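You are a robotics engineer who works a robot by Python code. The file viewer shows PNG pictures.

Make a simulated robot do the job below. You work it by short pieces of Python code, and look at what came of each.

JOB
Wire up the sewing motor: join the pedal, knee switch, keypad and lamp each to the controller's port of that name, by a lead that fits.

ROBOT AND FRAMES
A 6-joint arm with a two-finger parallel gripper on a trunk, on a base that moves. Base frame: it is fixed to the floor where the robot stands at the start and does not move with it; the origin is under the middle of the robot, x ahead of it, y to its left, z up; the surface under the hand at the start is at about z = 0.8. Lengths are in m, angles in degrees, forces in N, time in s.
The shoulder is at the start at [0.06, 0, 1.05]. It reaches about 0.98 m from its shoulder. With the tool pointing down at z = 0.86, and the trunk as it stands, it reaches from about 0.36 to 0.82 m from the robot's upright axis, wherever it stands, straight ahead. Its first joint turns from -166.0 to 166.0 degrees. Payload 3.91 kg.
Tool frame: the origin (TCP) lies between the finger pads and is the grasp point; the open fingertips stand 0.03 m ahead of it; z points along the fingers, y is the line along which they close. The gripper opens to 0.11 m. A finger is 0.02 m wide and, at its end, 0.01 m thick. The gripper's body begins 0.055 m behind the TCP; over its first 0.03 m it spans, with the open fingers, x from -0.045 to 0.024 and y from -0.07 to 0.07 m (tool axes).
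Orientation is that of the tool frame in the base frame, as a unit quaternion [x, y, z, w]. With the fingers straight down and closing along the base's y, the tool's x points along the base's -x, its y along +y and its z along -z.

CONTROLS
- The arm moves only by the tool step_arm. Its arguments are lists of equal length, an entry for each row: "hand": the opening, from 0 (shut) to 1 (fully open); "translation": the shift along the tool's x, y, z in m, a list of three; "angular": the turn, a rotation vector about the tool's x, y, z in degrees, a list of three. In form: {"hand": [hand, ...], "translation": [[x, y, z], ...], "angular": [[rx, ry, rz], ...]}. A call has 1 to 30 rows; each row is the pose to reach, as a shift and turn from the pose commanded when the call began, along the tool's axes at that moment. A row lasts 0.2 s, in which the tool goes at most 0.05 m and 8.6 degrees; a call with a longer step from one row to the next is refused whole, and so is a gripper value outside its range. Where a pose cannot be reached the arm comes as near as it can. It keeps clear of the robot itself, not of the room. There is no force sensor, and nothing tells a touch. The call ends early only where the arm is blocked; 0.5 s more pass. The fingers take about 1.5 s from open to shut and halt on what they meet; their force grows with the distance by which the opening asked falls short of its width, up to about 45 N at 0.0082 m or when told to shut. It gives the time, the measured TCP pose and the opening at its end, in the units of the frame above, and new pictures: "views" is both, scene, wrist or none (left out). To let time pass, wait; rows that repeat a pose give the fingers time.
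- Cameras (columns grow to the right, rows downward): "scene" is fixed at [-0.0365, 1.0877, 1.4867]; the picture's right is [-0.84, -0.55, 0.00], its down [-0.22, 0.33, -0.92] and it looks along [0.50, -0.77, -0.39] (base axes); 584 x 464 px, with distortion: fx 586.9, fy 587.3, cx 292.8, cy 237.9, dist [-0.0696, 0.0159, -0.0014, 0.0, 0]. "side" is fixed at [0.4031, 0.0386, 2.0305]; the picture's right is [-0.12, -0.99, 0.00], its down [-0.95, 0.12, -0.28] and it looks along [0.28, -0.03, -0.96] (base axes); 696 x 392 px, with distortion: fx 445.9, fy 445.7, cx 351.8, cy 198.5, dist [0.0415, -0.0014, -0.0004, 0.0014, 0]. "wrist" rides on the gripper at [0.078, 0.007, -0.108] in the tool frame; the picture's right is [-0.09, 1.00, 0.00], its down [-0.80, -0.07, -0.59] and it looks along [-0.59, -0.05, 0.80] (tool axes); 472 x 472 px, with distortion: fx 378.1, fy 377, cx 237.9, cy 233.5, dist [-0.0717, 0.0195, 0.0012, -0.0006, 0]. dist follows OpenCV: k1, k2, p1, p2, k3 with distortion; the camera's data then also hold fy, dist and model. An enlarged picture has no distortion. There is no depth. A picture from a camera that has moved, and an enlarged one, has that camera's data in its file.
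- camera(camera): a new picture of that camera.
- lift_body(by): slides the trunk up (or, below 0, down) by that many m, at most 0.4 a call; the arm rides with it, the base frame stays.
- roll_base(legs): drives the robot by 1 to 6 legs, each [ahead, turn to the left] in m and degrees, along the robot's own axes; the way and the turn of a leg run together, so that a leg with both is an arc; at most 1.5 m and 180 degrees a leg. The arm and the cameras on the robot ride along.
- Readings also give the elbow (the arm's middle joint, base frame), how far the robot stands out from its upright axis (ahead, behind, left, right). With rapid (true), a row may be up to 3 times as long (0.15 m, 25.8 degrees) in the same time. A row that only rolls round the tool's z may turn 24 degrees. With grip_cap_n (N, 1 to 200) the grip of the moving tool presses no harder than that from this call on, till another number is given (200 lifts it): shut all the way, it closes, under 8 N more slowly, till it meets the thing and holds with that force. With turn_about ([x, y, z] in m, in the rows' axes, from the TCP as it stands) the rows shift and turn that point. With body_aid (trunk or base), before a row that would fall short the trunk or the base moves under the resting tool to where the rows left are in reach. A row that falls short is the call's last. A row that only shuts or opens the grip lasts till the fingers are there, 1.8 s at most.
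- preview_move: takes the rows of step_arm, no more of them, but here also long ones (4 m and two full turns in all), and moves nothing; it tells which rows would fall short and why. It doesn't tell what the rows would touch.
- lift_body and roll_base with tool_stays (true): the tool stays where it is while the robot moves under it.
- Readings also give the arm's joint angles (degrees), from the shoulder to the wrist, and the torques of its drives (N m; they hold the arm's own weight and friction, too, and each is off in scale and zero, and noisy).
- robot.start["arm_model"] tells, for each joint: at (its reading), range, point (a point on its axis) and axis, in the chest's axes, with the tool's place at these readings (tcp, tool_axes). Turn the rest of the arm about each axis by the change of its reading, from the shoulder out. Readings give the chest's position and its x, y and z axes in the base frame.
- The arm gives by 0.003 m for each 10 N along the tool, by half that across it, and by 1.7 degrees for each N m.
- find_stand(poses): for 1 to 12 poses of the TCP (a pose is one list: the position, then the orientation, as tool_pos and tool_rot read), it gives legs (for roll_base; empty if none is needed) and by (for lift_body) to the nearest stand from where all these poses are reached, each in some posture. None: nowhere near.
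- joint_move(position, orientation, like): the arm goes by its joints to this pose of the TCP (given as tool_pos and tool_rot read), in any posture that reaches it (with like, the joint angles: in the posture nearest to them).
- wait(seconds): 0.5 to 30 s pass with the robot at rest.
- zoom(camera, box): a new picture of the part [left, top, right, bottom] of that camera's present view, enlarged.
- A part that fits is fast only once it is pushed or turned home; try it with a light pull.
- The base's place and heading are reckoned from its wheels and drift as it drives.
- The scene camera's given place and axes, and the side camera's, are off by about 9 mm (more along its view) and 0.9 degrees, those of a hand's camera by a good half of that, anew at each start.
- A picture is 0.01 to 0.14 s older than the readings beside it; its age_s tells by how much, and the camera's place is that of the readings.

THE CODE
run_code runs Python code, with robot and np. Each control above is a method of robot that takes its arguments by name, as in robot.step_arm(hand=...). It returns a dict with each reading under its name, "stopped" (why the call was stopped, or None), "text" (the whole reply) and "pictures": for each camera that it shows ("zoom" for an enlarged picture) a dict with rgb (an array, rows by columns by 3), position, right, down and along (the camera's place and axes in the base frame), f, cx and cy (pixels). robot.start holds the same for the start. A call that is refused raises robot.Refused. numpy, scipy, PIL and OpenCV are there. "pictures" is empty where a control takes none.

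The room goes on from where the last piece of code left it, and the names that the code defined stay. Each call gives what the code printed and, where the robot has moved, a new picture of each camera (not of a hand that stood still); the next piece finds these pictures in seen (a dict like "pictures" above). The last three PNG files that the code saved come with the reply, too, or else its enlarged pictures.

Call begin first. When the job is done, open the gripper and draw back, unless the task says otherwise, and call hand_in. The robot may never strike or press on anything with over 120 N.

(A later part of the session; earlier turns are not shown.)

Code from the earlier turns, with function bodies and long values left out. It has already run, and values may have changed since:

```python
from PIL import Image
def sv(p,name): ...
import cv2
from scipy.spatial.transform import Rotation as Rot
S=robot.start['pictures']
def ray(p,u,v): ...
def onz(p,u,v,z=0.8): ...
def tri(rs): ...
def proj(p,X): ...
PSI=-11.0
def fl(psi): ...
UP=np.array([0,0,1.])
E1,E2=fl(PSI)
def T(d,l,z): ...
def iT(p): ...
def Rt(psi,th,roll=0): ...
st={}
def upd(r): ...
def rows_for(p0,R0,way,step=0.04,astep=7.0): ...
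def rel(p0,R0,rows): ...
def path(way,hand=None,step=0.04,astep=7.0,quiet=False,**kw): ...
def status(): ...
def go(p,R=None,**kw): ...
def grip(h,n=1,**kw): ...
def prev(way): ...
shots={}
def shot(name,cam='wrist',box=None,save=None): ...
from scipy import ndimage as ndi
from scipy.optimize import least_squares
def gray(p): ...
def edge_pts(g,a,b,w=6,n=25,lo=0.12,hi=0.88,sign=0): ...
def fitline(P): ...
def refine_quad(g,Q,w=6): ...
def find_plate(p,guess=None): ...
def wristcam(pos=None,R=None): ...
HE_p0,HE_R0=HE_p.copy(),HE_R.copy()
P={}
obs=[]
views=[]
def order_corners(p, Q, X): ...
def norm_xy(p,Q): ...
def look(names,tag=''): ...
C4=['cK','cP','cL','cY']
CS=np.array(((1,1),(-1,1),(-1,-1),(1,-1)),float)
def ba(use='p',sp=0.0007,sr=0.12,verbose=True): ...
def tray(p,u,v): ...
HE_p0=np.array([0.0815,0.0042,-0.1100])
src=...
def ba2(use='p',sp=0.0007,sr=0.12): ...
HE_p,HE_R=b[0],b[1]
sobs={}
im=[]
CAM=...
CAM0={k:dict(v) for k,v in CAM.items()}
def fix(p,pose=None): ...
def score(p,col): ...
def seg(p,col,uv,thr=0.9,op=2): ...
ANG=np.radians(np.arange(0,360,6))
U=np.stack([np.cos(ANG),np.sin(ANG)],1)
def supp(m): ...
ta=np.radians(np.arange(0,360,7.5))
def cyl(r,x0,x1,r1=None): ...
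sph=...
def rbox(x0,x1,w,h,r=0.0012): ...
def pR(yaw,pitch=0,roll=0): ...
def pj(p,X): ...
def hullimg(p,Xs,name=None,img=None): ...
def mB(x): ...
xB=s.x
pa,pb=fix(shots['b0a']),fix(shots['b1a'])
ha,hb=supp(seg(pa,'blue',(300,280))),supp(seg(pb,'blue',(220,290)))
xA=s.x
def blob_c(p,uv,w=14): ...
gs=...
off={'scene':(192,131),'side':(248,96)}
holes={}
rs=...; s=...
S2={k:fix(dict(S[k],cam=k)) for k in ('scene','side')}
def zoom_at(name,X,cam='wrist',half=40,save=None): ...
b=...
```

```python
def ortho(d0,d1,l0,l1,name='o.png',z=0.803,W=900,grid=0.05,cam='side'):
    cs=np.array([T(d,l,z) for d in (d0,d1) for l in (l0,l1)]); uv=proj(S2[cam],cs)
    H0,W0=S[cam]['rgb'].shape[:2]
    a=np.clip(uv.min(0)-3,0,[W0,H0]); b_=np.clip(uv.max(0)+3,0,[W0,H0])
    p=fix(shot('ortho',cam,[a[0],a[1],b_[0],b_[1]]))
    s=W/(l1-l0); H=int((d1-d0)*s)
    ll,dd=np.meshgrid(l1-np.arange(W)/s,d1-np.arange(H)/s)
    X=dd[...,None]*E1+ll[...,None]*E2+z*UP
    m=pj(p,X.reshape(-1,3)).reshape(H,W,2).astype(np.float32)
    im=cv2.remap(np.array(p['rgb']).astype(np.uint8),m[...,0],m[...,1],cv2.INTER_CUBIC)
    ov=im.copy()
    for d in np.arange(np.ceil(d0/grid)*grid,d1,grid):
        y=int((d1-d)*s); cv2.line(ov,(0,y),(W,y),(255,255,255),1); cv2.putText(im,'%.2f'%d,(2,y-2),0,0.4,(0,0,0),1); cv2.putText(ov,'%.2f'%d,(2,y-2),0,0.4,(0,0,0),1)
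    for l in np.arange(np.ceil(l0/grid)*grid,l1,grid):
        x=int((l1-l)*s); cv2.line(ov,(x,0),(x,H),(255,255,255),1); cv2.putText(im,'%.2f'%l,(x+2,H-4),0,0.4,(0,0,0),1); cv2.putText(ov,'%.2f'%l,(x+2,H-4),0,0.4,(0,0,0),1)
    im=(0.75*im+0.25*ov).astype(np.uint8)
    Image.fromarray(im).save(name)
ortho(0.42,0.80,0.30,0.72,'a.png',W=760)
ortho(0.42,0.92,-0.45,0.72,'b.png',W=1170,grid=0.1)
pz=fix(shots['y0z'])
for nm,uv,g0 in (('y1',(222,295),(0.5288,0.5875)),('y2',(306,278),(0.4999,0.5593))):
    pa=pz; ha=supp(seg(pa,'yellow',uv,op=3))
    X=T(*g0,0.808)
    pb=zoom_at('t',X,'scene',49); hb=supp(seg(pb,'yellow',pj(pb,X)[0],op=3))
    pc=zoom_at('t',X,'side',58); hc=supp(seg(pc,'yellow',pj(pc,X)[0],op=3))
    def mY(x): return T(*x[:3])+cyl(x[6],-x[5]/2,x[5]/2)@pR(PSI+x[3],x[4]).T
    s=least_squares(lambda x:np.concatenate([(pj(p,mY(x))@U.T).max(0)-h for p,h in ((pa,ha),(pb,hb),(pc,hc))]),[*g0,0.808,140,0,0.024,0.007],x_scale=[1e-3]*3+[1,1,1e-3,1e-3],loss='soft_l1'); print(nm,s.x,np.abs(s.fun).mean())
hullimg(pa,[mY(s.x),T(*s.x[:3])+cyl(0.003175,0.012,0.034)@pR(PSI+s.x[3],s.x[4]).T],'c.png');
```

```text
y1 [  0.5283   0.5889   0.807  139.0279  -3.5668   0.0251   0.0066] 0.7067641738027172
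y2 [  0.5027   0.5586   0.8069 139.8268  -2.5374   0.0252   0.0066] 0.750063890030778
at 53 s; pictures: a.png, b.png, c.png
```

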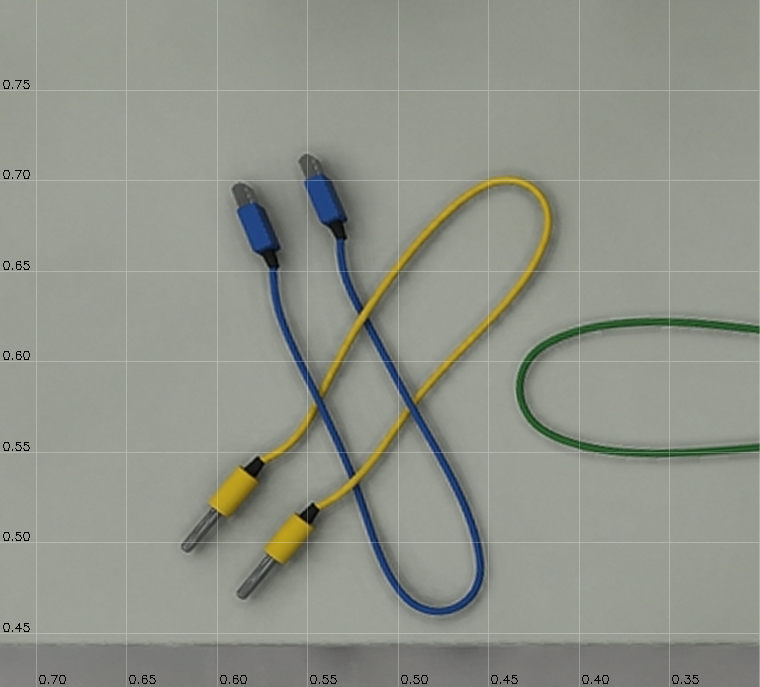

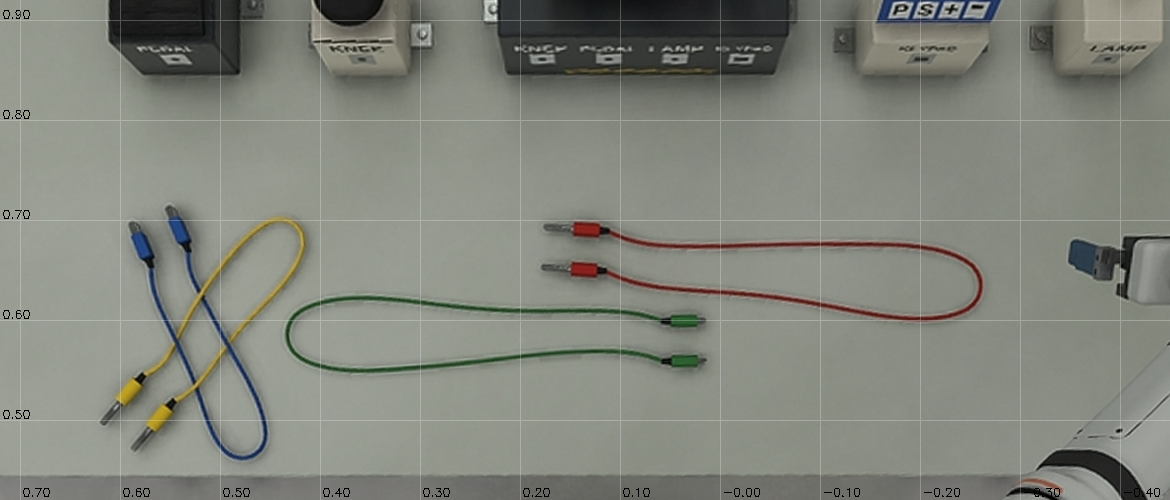

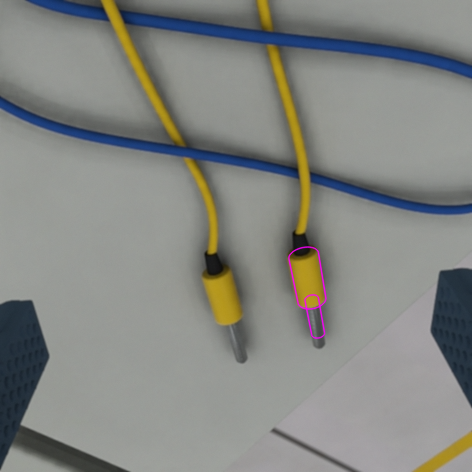

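```python
path([(T(0.62,0.0,1.0),Rt(PSI+10,20)),(T(0.62,0.25,0.98),Rt(PSI+45,20))],hand=0.3)
p=zoom_at('prof',st['p']-0.07*st['R'][:,2],'scene',85)
# resample into the tool's xz plane
s_=2500; xs=np.arange(-0.10,0.13,1/s_); zs=np.arange(-0.22,0.04,1/s_)
XX,ZZ=np.meshgrid(xs,zs); X=st['p']+XX[...,None]*st['R'][:,0]+ZZ[...,None]*st['R'][:,2]
m=pj(p,X.reshape(-1,3)).reshape(*XX.shape,2).astype(np.float32)
im=cv2.remap(np.array(p['rgb']).astype(np.uint8),m[...,0],m[...,1],cv2.INTER_CUBIC)
for x in np.arange(-0.1,0.13,0.02): cv2.line(im,(int((x+0.1)*s_),0),(int((x+0.1)*s_),im.shape[0]),(0,255,255),1); cv2.putText(im,'%d'%round(x*1000),(int((x+0.1)*s_)+2,12),0,0.4,(255,0,0),1)
for z in np.arange(-0.22,0.04,0.02): cv2.line(im,(0,int((z+0.22)*s_)),(im.shape[1],int((z+0.22)*s_)),(0,255,255),1); cv2.putText(im,'%d'%round(z*1000),(2,int((z+0.22)*s_)-2),0,0.4,(255,0,0),1)
Image.fromarray(im).save('a.png'); sv(p,'b.png')
zoom_at('m',T(0.88,0.09,0.9),'side',70,save='c.png');
```

```text
t 56.6 tcp(T) [0.6213 0.2505 0.982 ] err mm [1.3262 0.4562 2.    ] rot err [-0.05 -0.12 -0.02] open 0.0325 q [-12.5, 7.1, 0.0, 110.5, 14.3, 46.0, -40.2]
at 57 s; pictures: scene, wrist, side, a.png, b.png, c.png
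```

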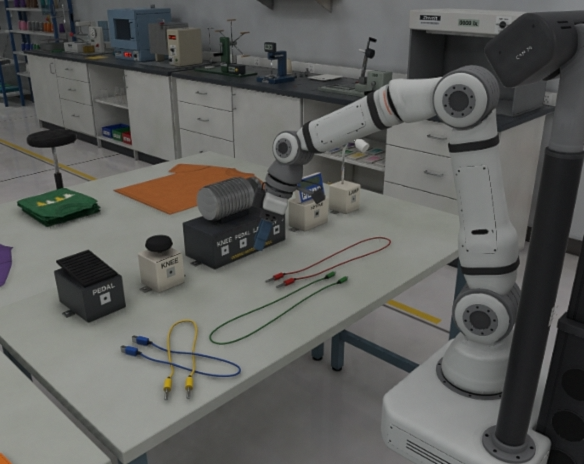

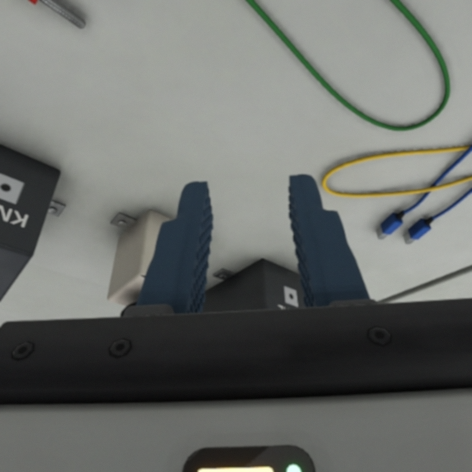

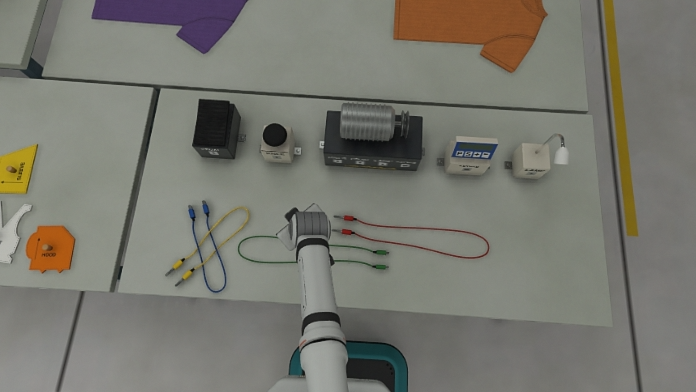

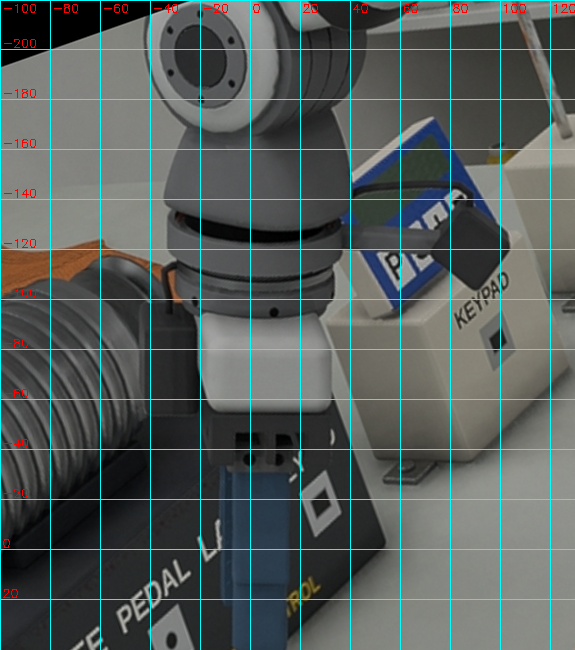

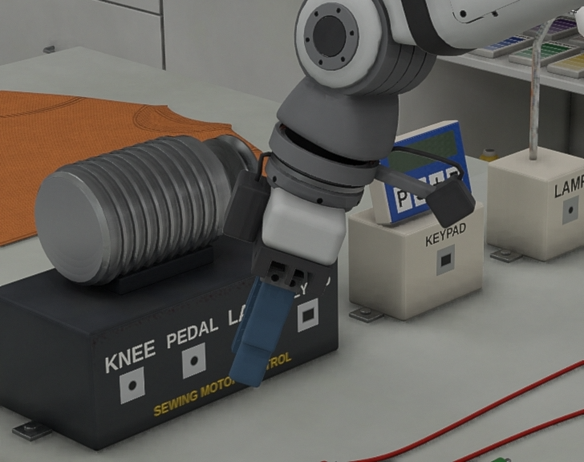

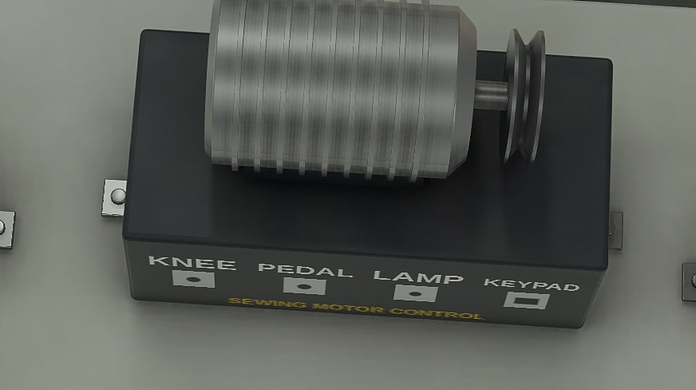

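```python
st['cp']=st['cp']+T(0.0002,-0.0003,0.0013)
ZT=0.8003
BODY={'red':cyl(0.0065,-0.0125,0.0125),'yellow':cyl(0.0065,-0.0125,0.0125),'green':cyl(0.0055,-0.0125,0.0125),'blue':rbox(-0.0125,0.0125,0.0112,0.0148,0.0015)}
RAD={'red':0.0065,'yellow':0.0065,'green':0.0055,'blue':0.0075}
def locate(col,d,l,yaw,cams=('wrist',),roll=0,z=None,save='a.png',free=False):
    z0=ZT+(RAD[col] if not(col=='blue' and abs(roll)>45) else 0.0056) if z is None else z
    X=T(d,l,z0); ps=[]
    for c in cams:
        p=zoom_at('loc_'+c,X,c,{'wrist':60,'scene':49,'side':58}[c]); ps.append((p,supp(seg(p,col,pj(p,X)[0],op=3 if c!='wrist' else 5))))
    def m(x): return T(*x[:3])+(BODY[col]*[x[5],x[6],x[6]])@pR(PSI+x[3],x[4],x[7]).T
    def rs(x): return np.concatenate([((pj(p,m(x))@U.T).max(0)-h)/3 for p,h in ps]+[[(x[2]-z0)/(0.001 if z is None else 0.01),x[4]/3,(x[5]-1)/(0.3 if free else 0.005),(x[6]-1)/(0.3 if free else 0.01),(x[7]-roll)/10]])
    s=least_squares(rs,[d,l,z0,yaw,0,1,1,roll],x_scale=[1e-3]*3+[1,1,0.01,0.01,1],loss='soft_l1')
    print(col,'at',s.x,'res px',3*np.abs(s.fun[:-5]).mean())
    ims=[hullimg(p,[m(s.x)]) for p,h in ps]; H=max(i.shape[0] for i in ims)
    if save: Image.fromarray(np.hstack([np.pad(i,((0,H-i.shape[0]),(0,0),(0,0))) for i in ims])).save(save)
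    return s.x
def grasp_pose(x,tilt=20,back=0.0015,clear=0.0006,zt=None):
    R=Rt(PSI+x[3],tilt); f,l=fl(PSI+x[3])
    tip=T(x[0],x[1],(ZT if zt is None else zt)+clear+0.0097*np.sin(np.radians(tilt)))-back*f
    return tip-0.03*R[:,2],R
p_,R_=grasp_pose([0.6897,0.1315,0,88])
go(p_+0.09*UP,R_,hand=0.29); go(p_+0.025*UP,R_)
x=locate('red',0.6897,0.1315,88,cams=('wrist','scene'),free=True)
```

```text
t 58.5 tcp(T) [0.6899 0.1188 0.9228] err mm [ 0.6134 -0.9238  0.3916] rot err [ 0.24 -0.13  0.03] open 0.0325 q [6.5, 24.6, 0.0, 95.6, 22.9, 63.1, -104.9]
t 59.4 tcp(T) [0.6891 0.1206 0.8582] err mm [-0.1417  0.865   0.7916] rot err [ 0.24 -0.1  -0.13] open 0.0325 q [6.4, 29.1, 0.0, 99.7, 25.0, 55.1, -108.7]
red at [ 0.6893  0.1351  0.8083 86.2847  0.7123  0.9946  1.0263  1.1453] res px 1.3281568688616572
at 59 s; pictures: scene, wrist, side, a.png
```

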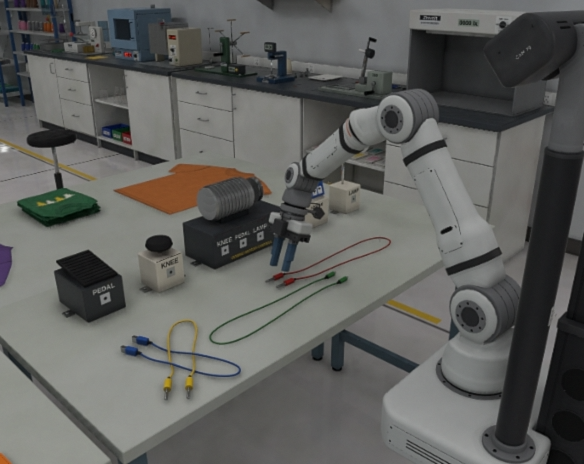

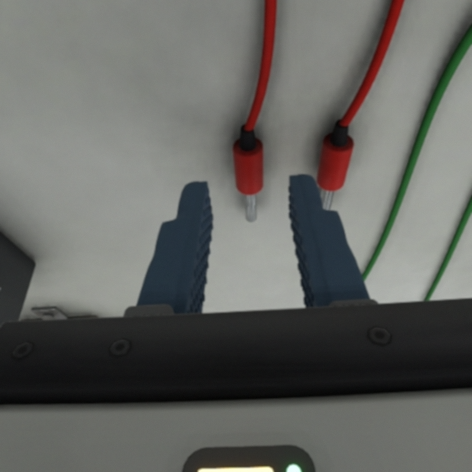

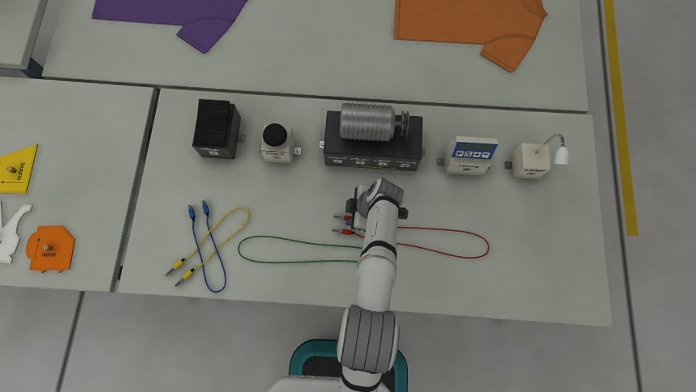

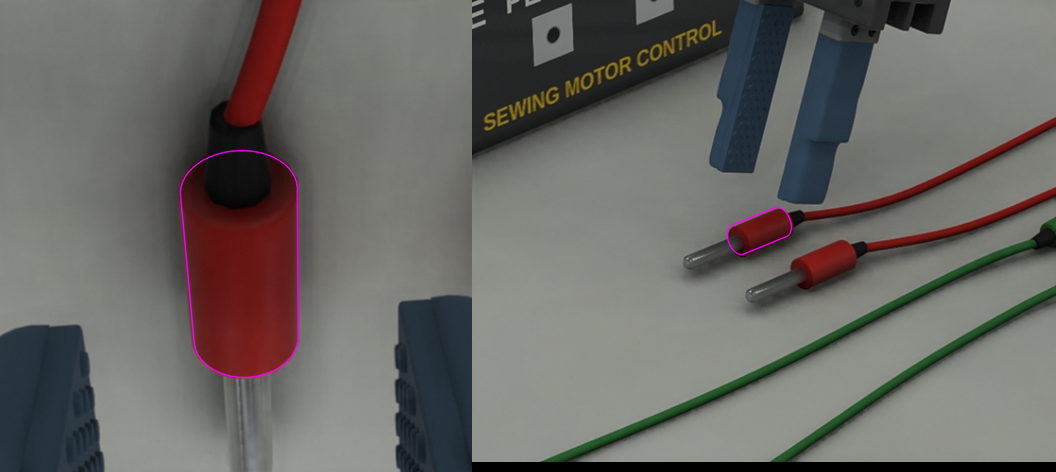

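```python
x[1]-=0.0005
p_,R_=grasp_pose(x)
go(p_+0.01*UP,R_); go(p_,R_,step=0.005)
print(st['r']['joint torques'])
zoom_at('g',T(*x[:3]),'scene',40,save='a.png')
grip(0.0); print(st['r']['joint torques'])
zoom_at('g',T(*x[:3]),'wrist',60,save='b.png')
go(p_+0.04*UP,R_,step=0.01)
zoom_at('g',T(*x[:3])+0.04*UP,'scene',40,save='c.png');
```

```text
t 59.9 tcp(T) [0.6896 0.123  0.8433] err mm [1.0673 0.1928 0.8916] rot err [ 0.28 -0.02  0.12] open 0.0325 q [6.1, 29.9, 0.0, 100.9, 25.8, 52.7, -108.2]
t 60.5 tcp(T) [0.6896 0.1234 0.8313] err mm [ 1.1082  0.5064 -1.1084] rot err [ 0.28 -0.02  0.12] open 0.0325 q [6.0, 30.8, 0.0, 101.4, 26.3, 51.5, -108.9]
[0.07, -20.65, 0.61, -5.84, 0.38, 0.14, -0.09]
t 61.5 tcp(T) [0.6882 0.1229 0.8312] err mm [-0.3261  0.0238 -1.2084] rot err [ 0.28 -0.02  0.12] open 0.0126 q [6.1, 30.7, 0.0, 101.5, 26.3, 51.5, -109.0]
[0.36, -19.92, 0.43, -5.97, 0.22, 0.24, -0.05]
t 62.7 tcp(T) [0.6885 0.1232 0.8715] err mm [ 0.0093  0.3947 -0.9084] rot err [ 0.28 -0.02  0.12] open 0.0126 q [6.0, 27.6, 0.0, 99.5, 24.7, 56.1, -106.2]
at 63 s; pictures: scene, wrist, side, a.png, b.png, c.png
```

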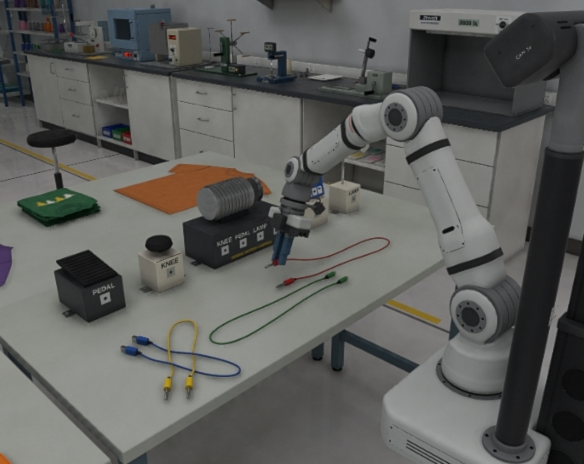

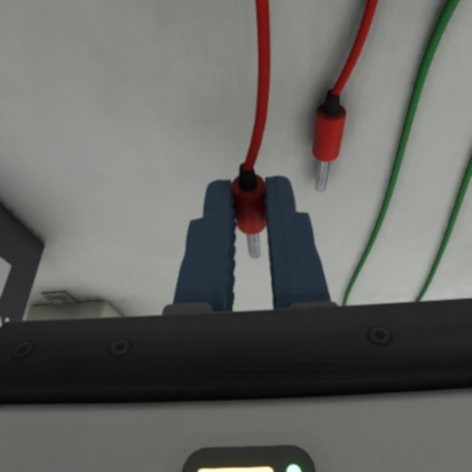

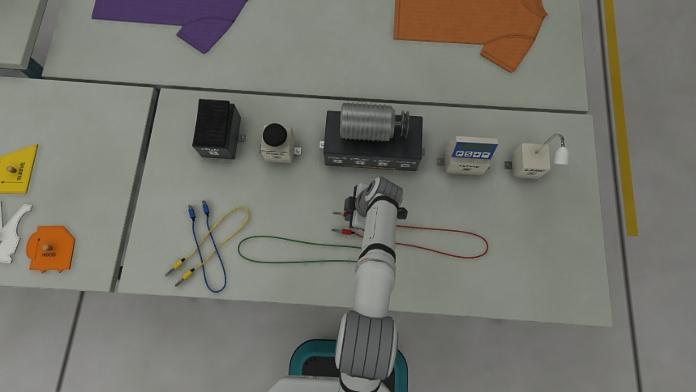

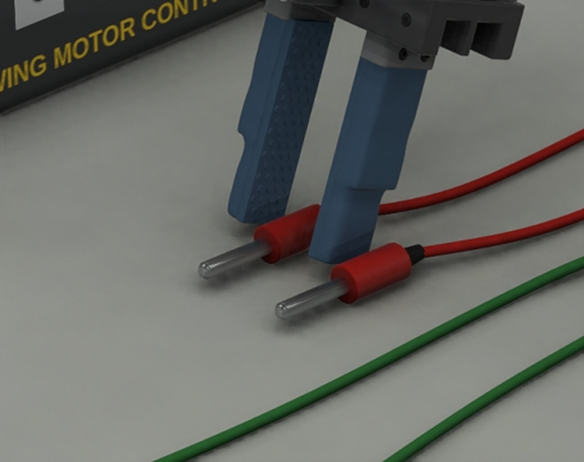

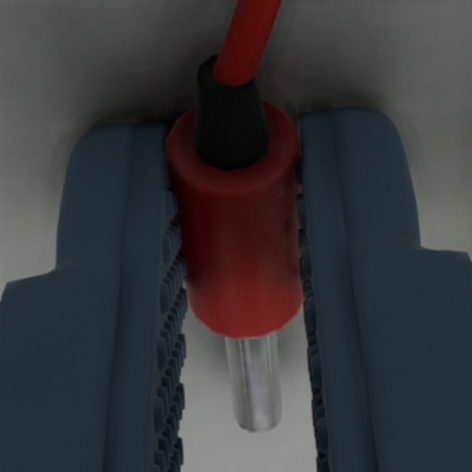

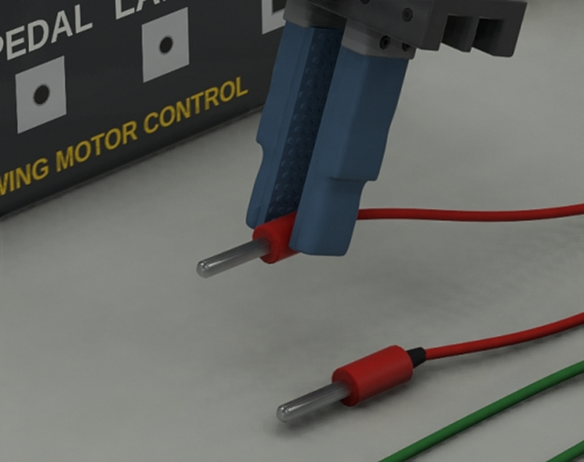

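```python
PIN={'red':(0.030,0.003175),'yellow':(0.030,0.003175),'green':(0.0095,0.00275),'blue':(0.012,0)}
def set_held(col,x,pg,Rg,roll=0):
    # plug frame in the tool frame; y is centred by the jaws
    c=Rg.T@(T(*x[:3])-pg); c[1]=0
    H['col']=col; H['c']=c; H['R']=Rg.T@pR(PSI+x[3],x[4],roll)
H={}
x[2]=0.807; x[4]=0
set_held('red',x,p_,R_); print(H)
def tool_for(X,gap,roll=0,yaw=0,pitch=0):
    # tool pose that puts the plug tip 'gap' before point X, pointing into the port
    Rp=pR(PSI+yaw,pitch,roll); R=Rp@H['R'].T
    tip=H['c']+H['R'][:,0]*(0.0125+PIN[H['col']][0])
    return X-gap*E1-R@tip,R
p1,R1=tool_for(P['cP'],0.04)
go(p1+0.015*UP,R1,astep=6)
p1,R1=tool_for(P['cP'],0.015); go(p1,R1,step=0.01)
pw=zoom_at('iw',P['cP']-0.025*E1,'wrist',50,save='a.png')
ps=zoom_at('is',P['cP']-0.025*E1,'scene',30,save='b.png')
```

```text
{'col': 'red', 'c': array([-0.0024,  0.    ,  0.0279]), 'R': array([[-0.9397,  0.    , -0.342 ],
       [ 0.    ,  1.    ,  0.    ],
       [ 0.342 , -0.    , -0.9397]])}
t 66.0 tcp(T) [0.7514 0.1112 0.8865] err mm [0.7645 0.1061 0.7668] rot err [ 0.19 -0.04 -0.04] open 0.0126 q [-0.2, 25.8, 0.0, 99.9, -0.3, 34.2, 1.2]
t 67.0 tcp(T) [0.7769 0.1103 0.8708] err mm [ 1.3137 -0.8362  0.0668] rot err [ 0.19 -0.04 -0.04] open 0.0126 q [-0.1, 30.1, 0.0, 95.4, -0.2, 34.5, 0.9]
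at 67 s; pictures: scene, wrist, side, a.png, b.png
```

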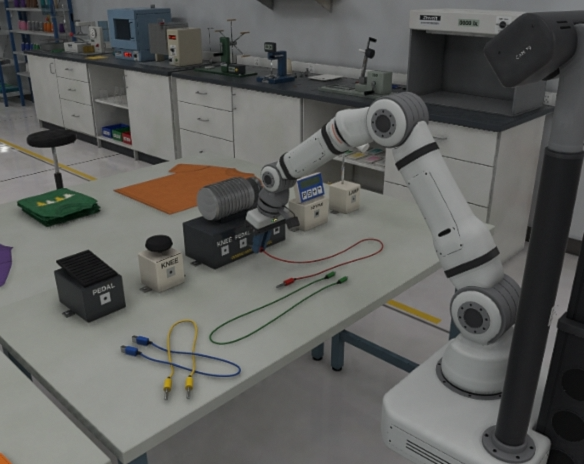

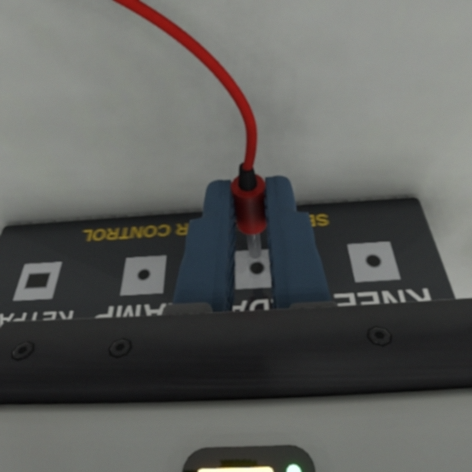

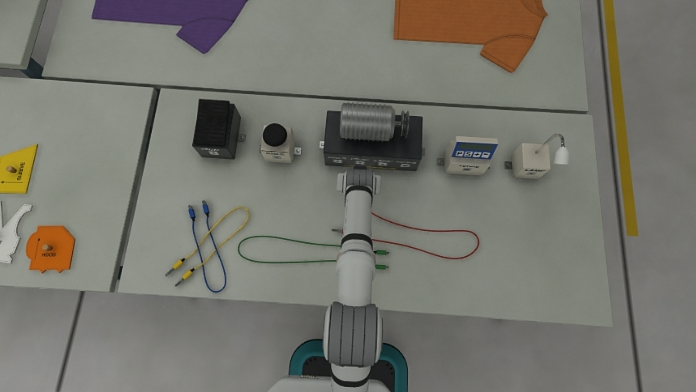

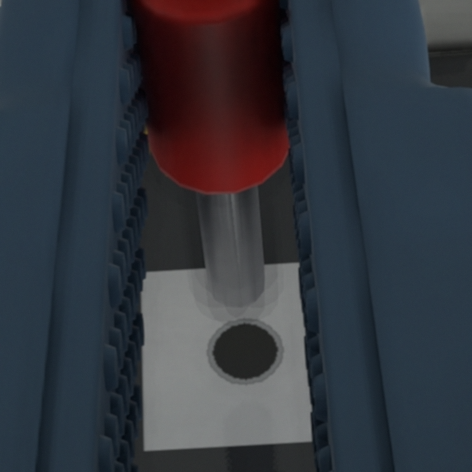

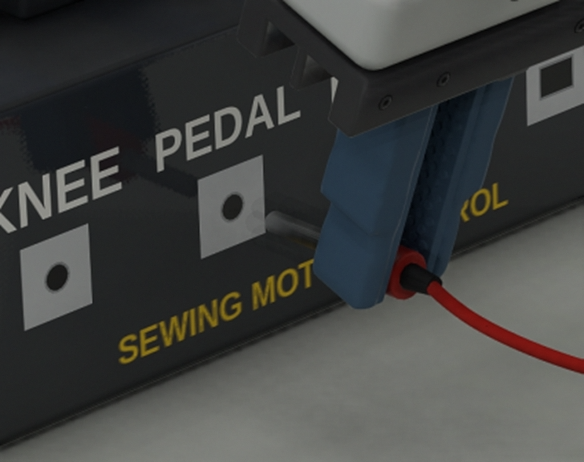

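```python
def pin_model(col):
    if col=='blue':
        L=PIN[col][0]; w,h,c=0.004,0.006,0.0013
        return np.array([[0.0125+x,y*(w-k),z*(h-k)] for x,k in ((0,0),(L-c,0),(L,c)) for y in (-1,1) for z in (-1,1)])
    L,r=PIN[col]; return np.r_[cyl(r,0.0125,0.0125+L-0.0018),cyl(r*0.5,0.0125+L-0.0001,0.0125+L)]
BODY['red']=cyl(0.00665,-0.0125,0.0125); BODY['yellow']=BODY['red']
def refine_pose(names,target=None,verbose=True):
    # true tool pose from plates/holes seen by the wrist camera
    ob=[]
    for nm in names:
        u,v=proj(wristcam(),P[nm])[0]
        if not(20<u<452 and 20<v<305): continue
        p=zoom_at('rp',P[nm],half=42); g=pj(p,P[nm])[0]
        f=find_plate(p,g)
        if not f or np.linalg.norm(f['c']-g)>45: continue
        if f['Q'] is not None and nm!=target:
            W=P[nm]+0.012*(CS[:,:1]*E2+CS[:,1:]*UP); Q=order_corners(p,f['Q'],P[nm])
            if np.abs((Q-Q.mean(0))-(pj(p,W)-pj(p,W).mean(0))).max()<3: ob.append((p,W,Q,nm+'#'))
        ob.append((p,(P[nm]-0.0003*E1)[None],f['c'][None],nm))
    p0=(st['p']+st['cp'])/2; R0=st['R']
    def pose(x): return p0+x[:3],Rot.from_rotvec(x[3:]).as_matrix()@R0
    def rs(x): return np.concatenate([((pj(fix(p,pose(x)),W)-Q)/0.5).ravel() for p,W,Q,n in ob]+[x[:3]/0.0007,x[3:]/np.radians(0.12)])
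    s=least_squares(rs,np.zeros(6),x_scale=1e-3,loss='soft_l1',f_scale=2)
    tp,tR=pose(s.x)
    if verbose: print('pose from',[o[3] for o in ob],'true-cmd mm',(1000*iT(tp-st['cp'])).round(2),'rot',iT(np.degrees(Rot.from_matrix(tR@st['cR'].T).as_rotvec())).round(2),'res',(0.5*np.abs(s.fun[:-6]).mean()).round(2) if ob else None)
    st['tp'],st['tR']=tp,tR
    return tp,tR
def finger_mask(p):
    a=ndi.gaussian_filter(np.asarray(p['rgb'],float),(1,1,0)); R,G,B=a[...,0],a[...,1],a[...,2]
    return (B>1.25*R+2)&(G>1.12*R)&(B<1.62*G)&(G<1.75*R+3)
def sil_samples(p,X,step=5):
    uv=pj(p,X); idx=cv2.convexHull(uv.astype(np.float32),returnPoints=False)[:,0]; c=uv[idx].mean(0)
    out=[];acc=0
    for i,j in zip(idx,np.roll(idx,-1)):
        d=uv[j]-uv[i];L=np.linalg.norm(d)
        if L<1e-6: continue
        n=np.array([d[1],-d[0]])/L
        if n@(uv[i]-c)<0: n=-n
        while acc<L: t=acc/L; out.append((i,j,t,uv[i]+t*d,n)); acc+=step
        acc-=L
    return out,uv[idx]
def fit_held(ims,pose,iters=(9,6,4,3),prior=(0.0012,0.0005,0.0012,3,2,3),save='a.png',dims=False):
    col=H['col']; tp,tR=pose; c0,R0=H['c'].copy(),H['R'].copy()
    parts=[BODY[col],pin_model(col)]; boot=cyl(0.0038,-0.0125,-0.023,0.003)
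    def W(x,X): return tp+(c0+R0@x[:3]+X@(R0@pR(x[5],x[4],x[3])).T)@tR.T
    def Wp(x,k):
        X=parts[k].copy()
        if k==1: X[X[:,0]>0.0135,0]+=x[6]
        return W(x,X)
    x=np.zeros(7)
    for w in iters:
        C=[]
        for p in ims:
            rgb=ndi.gaussian_filter(np.asarray(p['rgb'],float),(0.7,0.7,0)); fm=ndi.binary_dilation(ndi.binary_opening(finger_mask(p),iterations=2),iterations=4); Hh,Ww=fm.shape
            hulls=[sil_samples(p,Wp(x,k))[1].astype(np.float32) for k in (0,1)]; hb=sil_samples(p,W(x,boot))[1].astype(np.float32)
            for k in (0,1):
                for i,j,t,uv,n in sil_samples(p,Wp(x,k))[0]:
                    if not(w+2<uv[0]<Ww-w-3 and w+2<uv[1]<Hh-w-3) or fm[int(uv[1]),int(uv[0])]: continue
                    pt=(float(uv[0]),float(uv[1]))
                    if k==1 and cv2.pointPolygonTest(hulls[0],pt,True)>-4: continue
                    if cv2.pointPolygonTest(hb,pt,True)>-4: continue
                    s_=np.arange(-w,w+.01,0.5); tt=np.array([-n[1],n[0]])
                    pr=np.mean([[ndi.map_coordinates(rgb[...,ch],[uv[1]+s_*n[1]+q*tt[1],uv[0]+s_*n[0]+q*tt[0]],order=1) for ch in range(3)] for q in (-1.5,0,1.5)],0)
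                    if k==0:
                        sc_=score(dict(rgb=pr.T[None]),col)[0] if False else None
                        R_,G_,B_=pr; cs={'blue':B_-0.5*(R_+G_),'yellow':0.5*(R_+G_)-B_,'red':R_-0.5*(G_+B_),'green':G_-0.5*(R_+B_)}[col]
                        g=np.clip(-np.gradient(cs),0,None)
                    else: g=np.linalg.norm(np.gradient(pr,axis=1),axis=0)
                    m=(g*np.exp(-0.5*(s_/w)**2)).argmax()
                    if g[m]<1.2 or m in (0,len(s_)-1): continue
                    sl=slice(max(0,m-2),m+3); e=(g[sl]*s_[sl]).sum()/g[sl].sum()
                    C.append((p,k,i,j,t,uv+e*n,n))
        def rs(x):
            o=[]
            for p in ims:
                uv=[pj(p,Wp(x,k)) for k in (0,1)]
                o+=[((uv[k][i]*(1-t)+uv[k][j]*t-q)@n)/1.5 for pp,k,i,j,t,q,n in C if pp is p]
            return np.r_[o,x[:3]/prior[:3],x[3]/prior[3],x[4]/prior[5],x[5]/prior[4],x[6]/(0.003 if dims else 0.0001)]
        x=least_squares(rs,x,x_scale=[1e-3]*3+[1]*3+[1e-3],loss='cauchy').x
    r=rs(x)[:-7]*1.5
    print('held shift mm',(1000*x[:3]).round(2),'roll,pitch,yaw',x[3:6].round(2),'dL',round(1000*x[6],2),'n',[sum(1 for c in C if c[0] is p) for p in ims],'med res',np.median(np.abs(r)).round(2))
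    out=[]
    for p in ims:
        a=hullimg(p,[Wp(x,0),Wp(x,1)])
        for c in C:
            if c[0] is p: a[int(round(c[5][1])),int(round(c[5][0]))]=(0,255,0)
        out.append(a)
    Hm=max(i.shape[0] for i in out)
    Image.fromarray(np.hstack([np.pad(i,((0,Hm-i.shape[0]),(0,0),(0,0))) for i in out])).save(save)
    return c0+R0@x[:3],R0@pR(x[5],x[4],x[3]),x
def tip_report(nm,pose=None):
    tp,tR=(st['tp'],st['tR']) if pose is None else pose
    tip=tp+tR@(H['c']+H['R'][:,0]*(0.0125+PIN[H['col']][0])); Rw=Rot.from_euler('z',-PSI,degrees=True).as_matrix()@tR@H['R']
    e=Rot.from_matrix(Rw).as_euler('ZYX',degrees=True)*[1,-1,1]
    print('tip - port mm (d,l,z)',(1000*iT(tip-P[nm])).round(2),'yaw,pitch,roll',e.round(2))
    return tip
pose=refine_pose(C4,'cP')
zoom_at('iw',P['cP']-0.045*E1,'wrist',55); zoom_at('is',P['cP']-0.03*E1,'scene',32)
c,Rh,xx=fit_held([fix(shots['iw'],pose),fix(shots['is'])],pose,dims=True)
tip_report('cP')
```

```text
pose from ['cK#', 'cK', 'cP', 'cL#', 'cL', 'cY#', 'cY'] true-cmd mm [ 0.49 -0.71  0.52] rot [0.14 0.08 0.1 ] res 0.37
held shift mm [-0.29  0.19  0.53] roll,pitch,yaw [-0.77  1.74  0.31] dL -2.85 n [116, 19] med res 0.51
tip - port mm (d,l,z) [-14.55  -0.55   0.45] yaw,pitch,roll [ 0.1  -0.08  0.14]
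at 67 s; pictures: a.png
```

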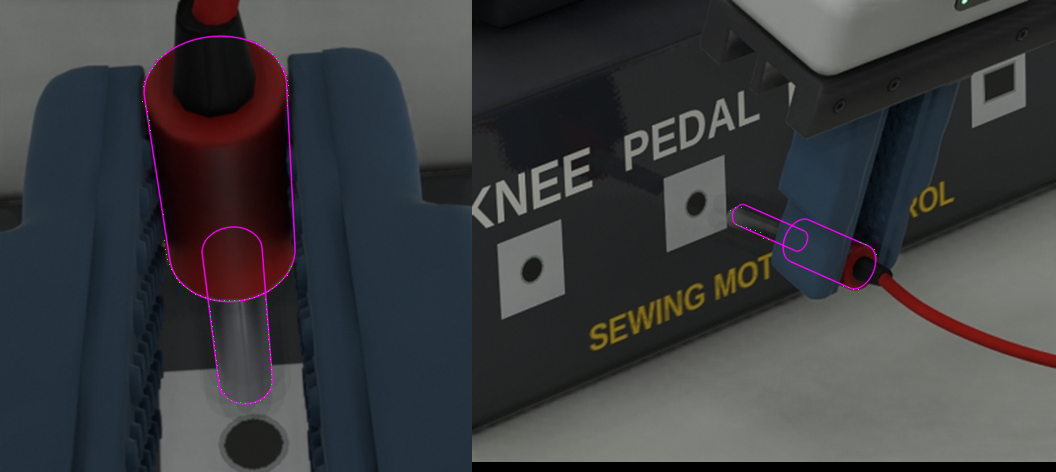

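```python
x2=locate('red',0.6497,0.135,88,cams=('scene',),save=None)
p=zoom_at('t',T(x2[0],x2[1]+0.012,x2[2]),'scene',14)
def Wx(x,X): return T(*x[:3])+X@pR(PSI+x[3],x[4]).T
Image.fromarray(np.hstack([p['rgb'],hullimg(p,[Wx(x2,BODY['red']),Wx(x2,pin_model('red'))])])).save('a.png')
xy=np.array([0.5027,0.5586,0.8069,139.8,-2.5])
p=fix(shots['y0z']); big=cv2.resize(np.array(p['rgb'])[230:370,270:350],None,fx=4,fy=4,interpolation=cv2.INTER_CUBIC)
p2=zoom_at('t',T(0.49,0.568,0.807),'side',16)
Image.fromarray(np.vstack([p2['rgb'],hullimg(p2,[Wx(xy,BODY['red']),Wx(xy,pin_model('red'))])])).save('b.png')
Image.fromarray(big).save('c.png')
```

```text
red at [ 0.65    0.1359  0.8068 86.6646 -0.3174  1.0001  1.     -0.0844] res px 0.7495771756919624
at 67 s; pictures: a.png, b.png, c.png
```

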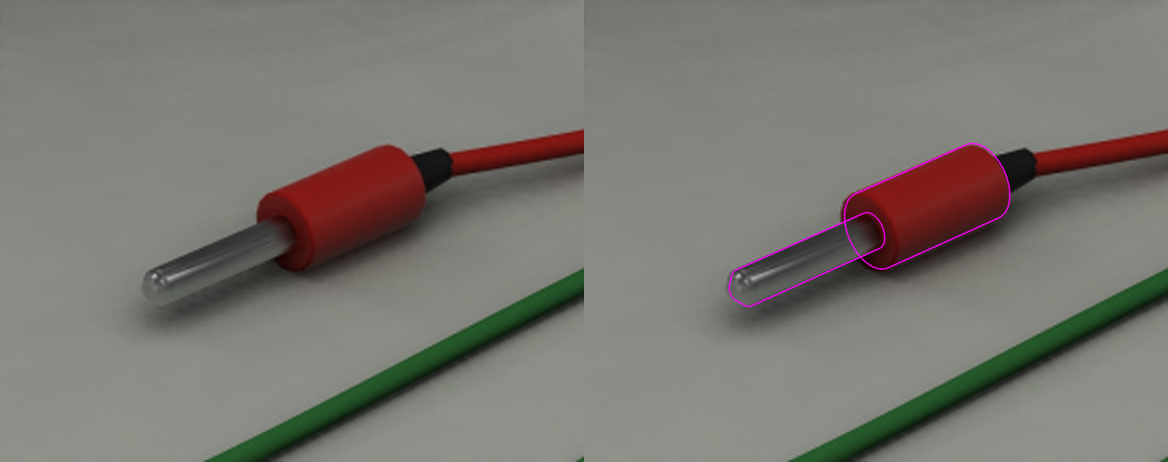

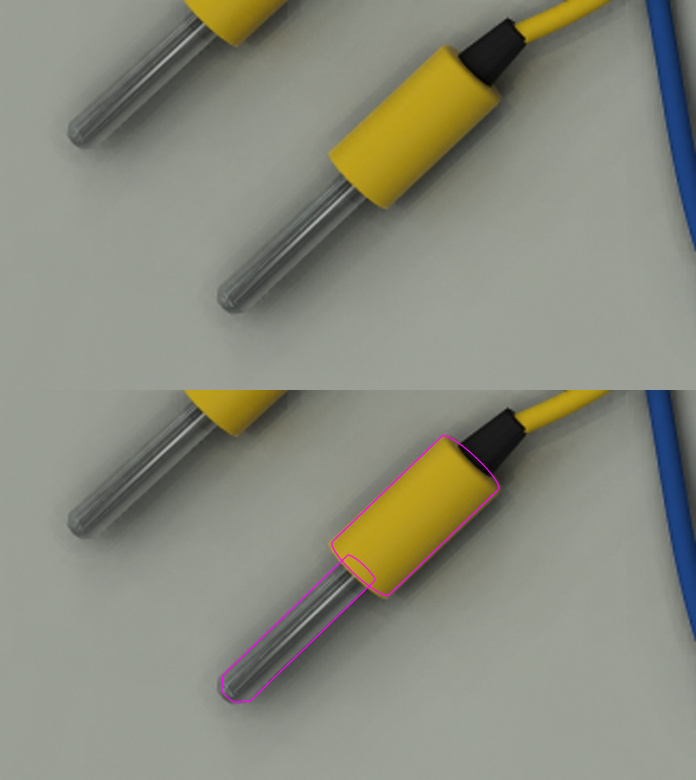

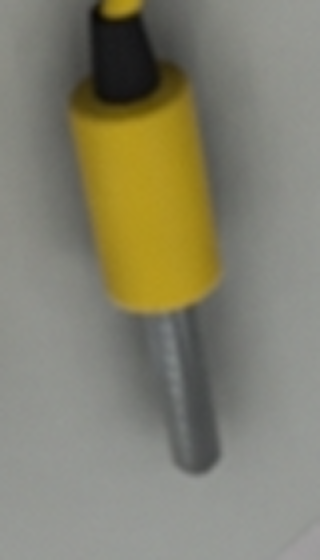

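```python
def rcyl(r,h,e=0.0008): return np.r_[cyl(r,-h+e,h-e),cyl(r-0.3*e,-h+0.3*e,h-0.3*e),cyl(r-e,-h,h)]
BODY['red']=BODY['yellow']=rcyl(0.0067,0.0127); BODY['green']=rcyl(0.0056,0.0127)
PIN['red']=PIN['yellow']=(0.0304,0.003175)
def pin_model(col):
    if col=='blue':
        L=PIN[col][0]; w,h,c=0.004,0.006,0.0013
        return np.array([[0.0125+x,y*(w-k),z*(h-k)] for x,k in ((0,0),(L-c,0),(L,c)) for y in (-1,1) for z in (-1,1)])
    L,r=PIN[col]; return np.r_[cyl(r,0.0125,0.0125+L-0.0024),cyl(r*0.7,0.0125+L-0.0009,0.0125+L-0.0008),cyl(r*0.3,0.0125+L-0.0001,0.0125+L)]
zoom_at('is',P['cP']-0.035*E1,'scene',18)
c,Rh,xx=fit_held([fix(shots['iw'],pose),fix(shots['is'])],pose)
sv(shots['is'],'b.png')
```

```text
held shift mm [0.02 0.21 0.22] roll,pitch,yaw [-0.44  1.4   0.27] dL -2.09 n [122, 36] med res 0.71
at 67 s; pictures: a.png, b.png
```

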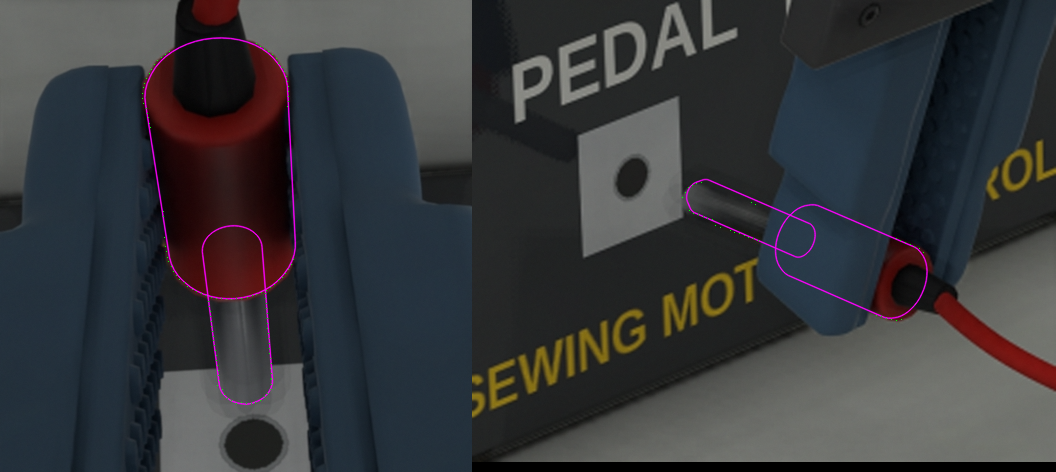

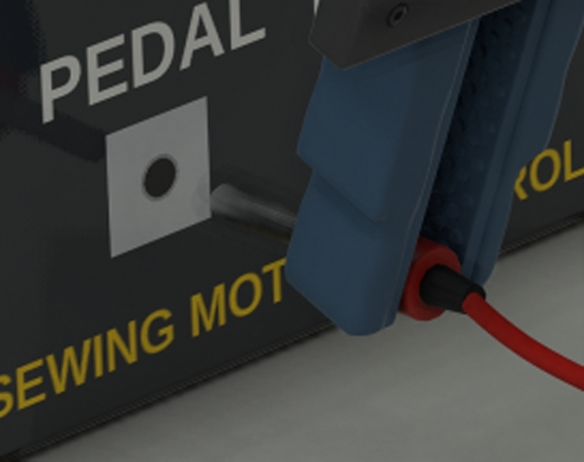

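```python
def fit_held(ims,pose,iters=(10,7,5,4),prior=(0.0012,0.0005,0.0012,3,2,3),save='a.png',dims=False):
    col=H['col']; tp,tR=pose; c0,R0=H['c'].copy(),H['R'].copy()
    parts=[BODY[col],pin_model(col)]; boot=cyl(0.0038,-0.0125,-0.023,0.003)
    def W(x,X): return tp+(c0+R0@x[:3]+X@(R0@pR(x[5],x[4],x[3])).T)@tR.T
    def Wp(x,k):
        X=parts[k].copy()
        if k==1: X[X[:,0]>0.0135,0]+=x[6]
        return W(x,X)
    x=np.zeros(7)
    for w in iters:
        C=[]
        for ii,p in enumerate(ims):
            rgb=ndi.gaussian_filter(np.asarray(p['rgb'],float),(0.8,0.8,0)); fm=ndi.binary_dilation(ndi.binary_opening(finger_mask(p),iterations=2),iterations=4); Hh,Ww=fm.shape
            hulls=[sil_samples(p,Wp(x,k))[1].astype(np.float32) for k in (0,1)]; hb=sil_samples(p,W(x,boot))[1].astype(np.float32)
            for k in (0,1):
                for i,j,t,uv,n in sil_samples(p,Wp(x,k),4)[0]:
                    if not(w+2<uv[0]<Ww-w-3 and w+2<uv[1]<Hh-w-3) or fm[int(uv[1]),int(uv[0])]: continue
                    pt=(float(uv[0]),float(uv[1]))
                    if k==1 and cv2.pointPolygonTest(hulls[0],pt,True)>-4: continue
                    if cv2.pointPolygonTest(hb,pt,True)>-4: continue
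                    s_=np.arange(-w,w+.01,0.5); tt=np.array([-n[1],n[0]])
                    pr=np.mean([[ndi.map_coordinates(rgb[...,ch],[uv[1]+s_*n[1]+q*tt[1],uv[0]+s_*n[0]+q*tt[0]],order=1) for ch in range(3)] for q in (-1.5,0,1.5)],0)
                    if k==0:
                        R_,G_,B_=pr; cs={'blue':B_-0.5*(R_+G_),'yellow':0.5*(R_+G_)-B_,'red':R_-0.5*(G_+B_),'green':G_-0.5*(R_+B_)}[col]
                        g=np.clip(-np.gradient(cs),0,None)
                    else: g=np.linalg.norm(np.gradient(pr,axis=1),axis=0)
                    m=(g*np.exp(-0.5*(s_/w)**2)).argmax()
                    if g[m]<1.2 or m in (0,len(s_)-1): continue
                    sl=slice(max(0,m-2),m+3); e=(g[sl]*s_[sl]).sum()/g[sl].sum()
                    C.append((ii,k,i,j,t,uv+e*n,n))
        A=[[np.array([c[q] for c in C if c[0]==ii and c[1]==k]) for q in range(2,7)] for ii in range(len(ims)) for k in (0,1)]
        def data(x):
            o=[]
            for ii,p in enumerate(ims):
                for k in (0,1):
                    i,j,t,q,n=A[2*ii+k]
                    if len(i)==0: continue
                    uv=pj(p,Wp(x,k)); o.append(((uv[i]*(1-t[:,None])+uv[j]*t[:,None]-q)*n).sum(1))
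            return np.concatenate(o)
        def rs(x):
            d=data(x)/2.0; d=np.sign(d)*np.sqrt(np.log1p(d*d))*0.6
            return np.r_[d,x[:3]/prior[:3],x[3]/prior[3],x[4]/prior[5],x[5]/prior[4],x[6]/(0.003 if dims else 0.0002)]
        x=least_squares(rs,x,x_scale=[1e-3]*3+[1]*3+[1e-3]).x
    r=data(x)
    print('held shift mm',(1000*x[:3]).round(2),'roll,pitch,yaw',x[3:6].round(2),'dL',round(1000*x[6],2),'n',[sum(1 for c in C if c[0]==ii) for ii in range(len(ims))],'med res',np.median(np.abs(r)).round(2))
    out=[]
    for ii,p in enumerate(ims):
        a=hullimg(p,[Wp(x,0),Wp(x,1)]); a=(0.5*a+0.5*np.asarray(p['rgb'])).astype(np.uint8)
        a=(255*(a/255.)**0.7).astype(np.uint8)
        for c in C:
            if c[0]==ii: a[int(round(c[5][1])),int(round(c[5][0]))]=(0,255,0)
        out.append(a)
    Hm=max(i.shape[0] for i in out)
    Image.fromarray(np.hstack([np.pad(i,((0,Hm-i.shape[0]),(0,0),(0,0))) for i in out])).save(save)
    return c0+R0@x[:3],R0@pR(x[5],x[4],x[3]),x
c,Rh,xx=fit_held([fix(shots['iw'],pose),fix(shots['is'])],pose)
c1,Rh1,xx1=fit_held([fix(shots['iw'],pose)],pose,save='b.png')
```

```text
held shift mm [-0.52  0.18  0.28] roll,pitch,yaw [-0.14  0.02  0.23] dL -0.08 n [140, 57] med res 1.06
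held shift mm [-0.38  0.32  1.26] roll,pitch,yaw [-0.2  -1.53 -0.03] dL -0.05 n [123] med res 0.43
at 67 s; pictures: a.png, b.png
```

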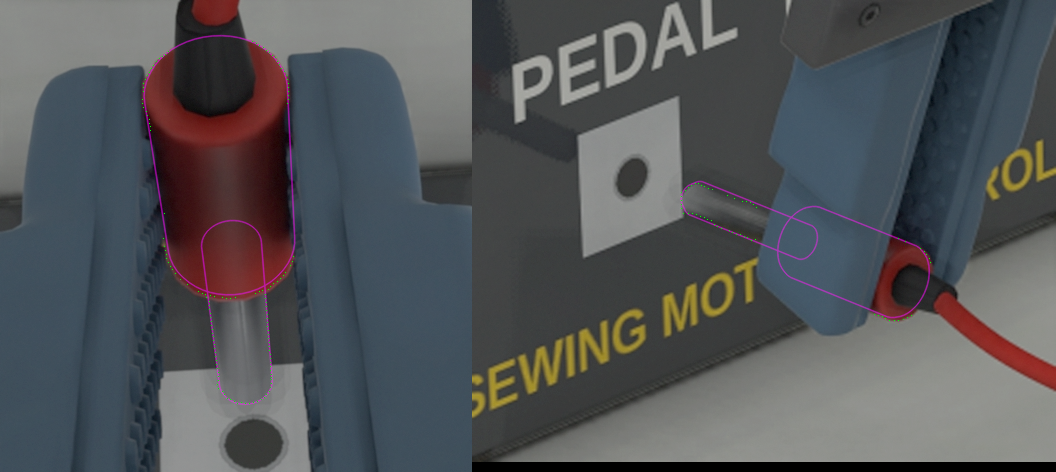

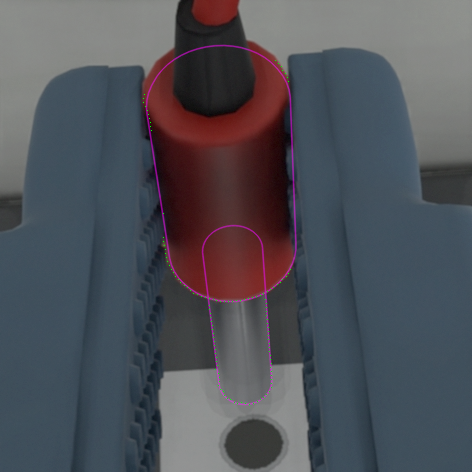

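```python
H['c'],H['R']=c,Rh
def servo(nm,gap,roll=0,step=0.005,rot=True):
    pt,Rg=tool_for(P[nm],gap,roll)
    if rot:
        dR=Rg@st['tR'].T
    else:
        dR=np.eye(3); tip=H['c']+H['R'][:,0]*(0.0125+PIN[H['col']][0]); pt=P[nm]-gap*E1-st['tR']@tip
    go(st['cp']+(pt-st['tp']),dR@st['cR'],step=step)
def two(nm,back=0.012,hw=42,hs=18,name='a.png'):
    pw=zoom_at('iw',P[nm]-back*E1,'wrist',hw); ps=zoom_at('is',P[nm]-back*E1,'scene',hs)
    pw=fix(pw,(st['tp'],st['tR'])) if 'tp' in st else pw
    ims=[(255*(np.asarray(p['rgb'])/255.)**0.7).astype(np.uint8) for p in (pw,ps)]
    Image.fromarray(np.hstack([np.pad(i,((0,472-i.shape[0]),(0,0),(0,0))) for i in ims])).save(name)
    return pw,ps
servo('cP',0.004)
refine_pose(C4,'cPx'); tip_report('cP'); two('cP');
```

```text
t 67.9 tcp(T) [0.7876 0.112  0.8692] err mm [ 1.3361  0.4215 -0.7345] rot err [ 0.16  0.14 -0.06] open 0.0126 q [-0.3, 31.4, 0.0, 93.2, -0.6, 35.4, 1.9]
pose from ['cK#', 'cK', 'cL#', 'cL', 'cY'] true-cmd mm [-0.57 -0.03  0.85] rot [ 0.18  0.23 -0.07] res 0.32
tip - port mm (d,l,z) [-5.12  0.53  0.18] yaw,pitch,roll [-0.17 -0.15  0.04]
at 68 s; pictures: scene, wrist, side, a.png
```

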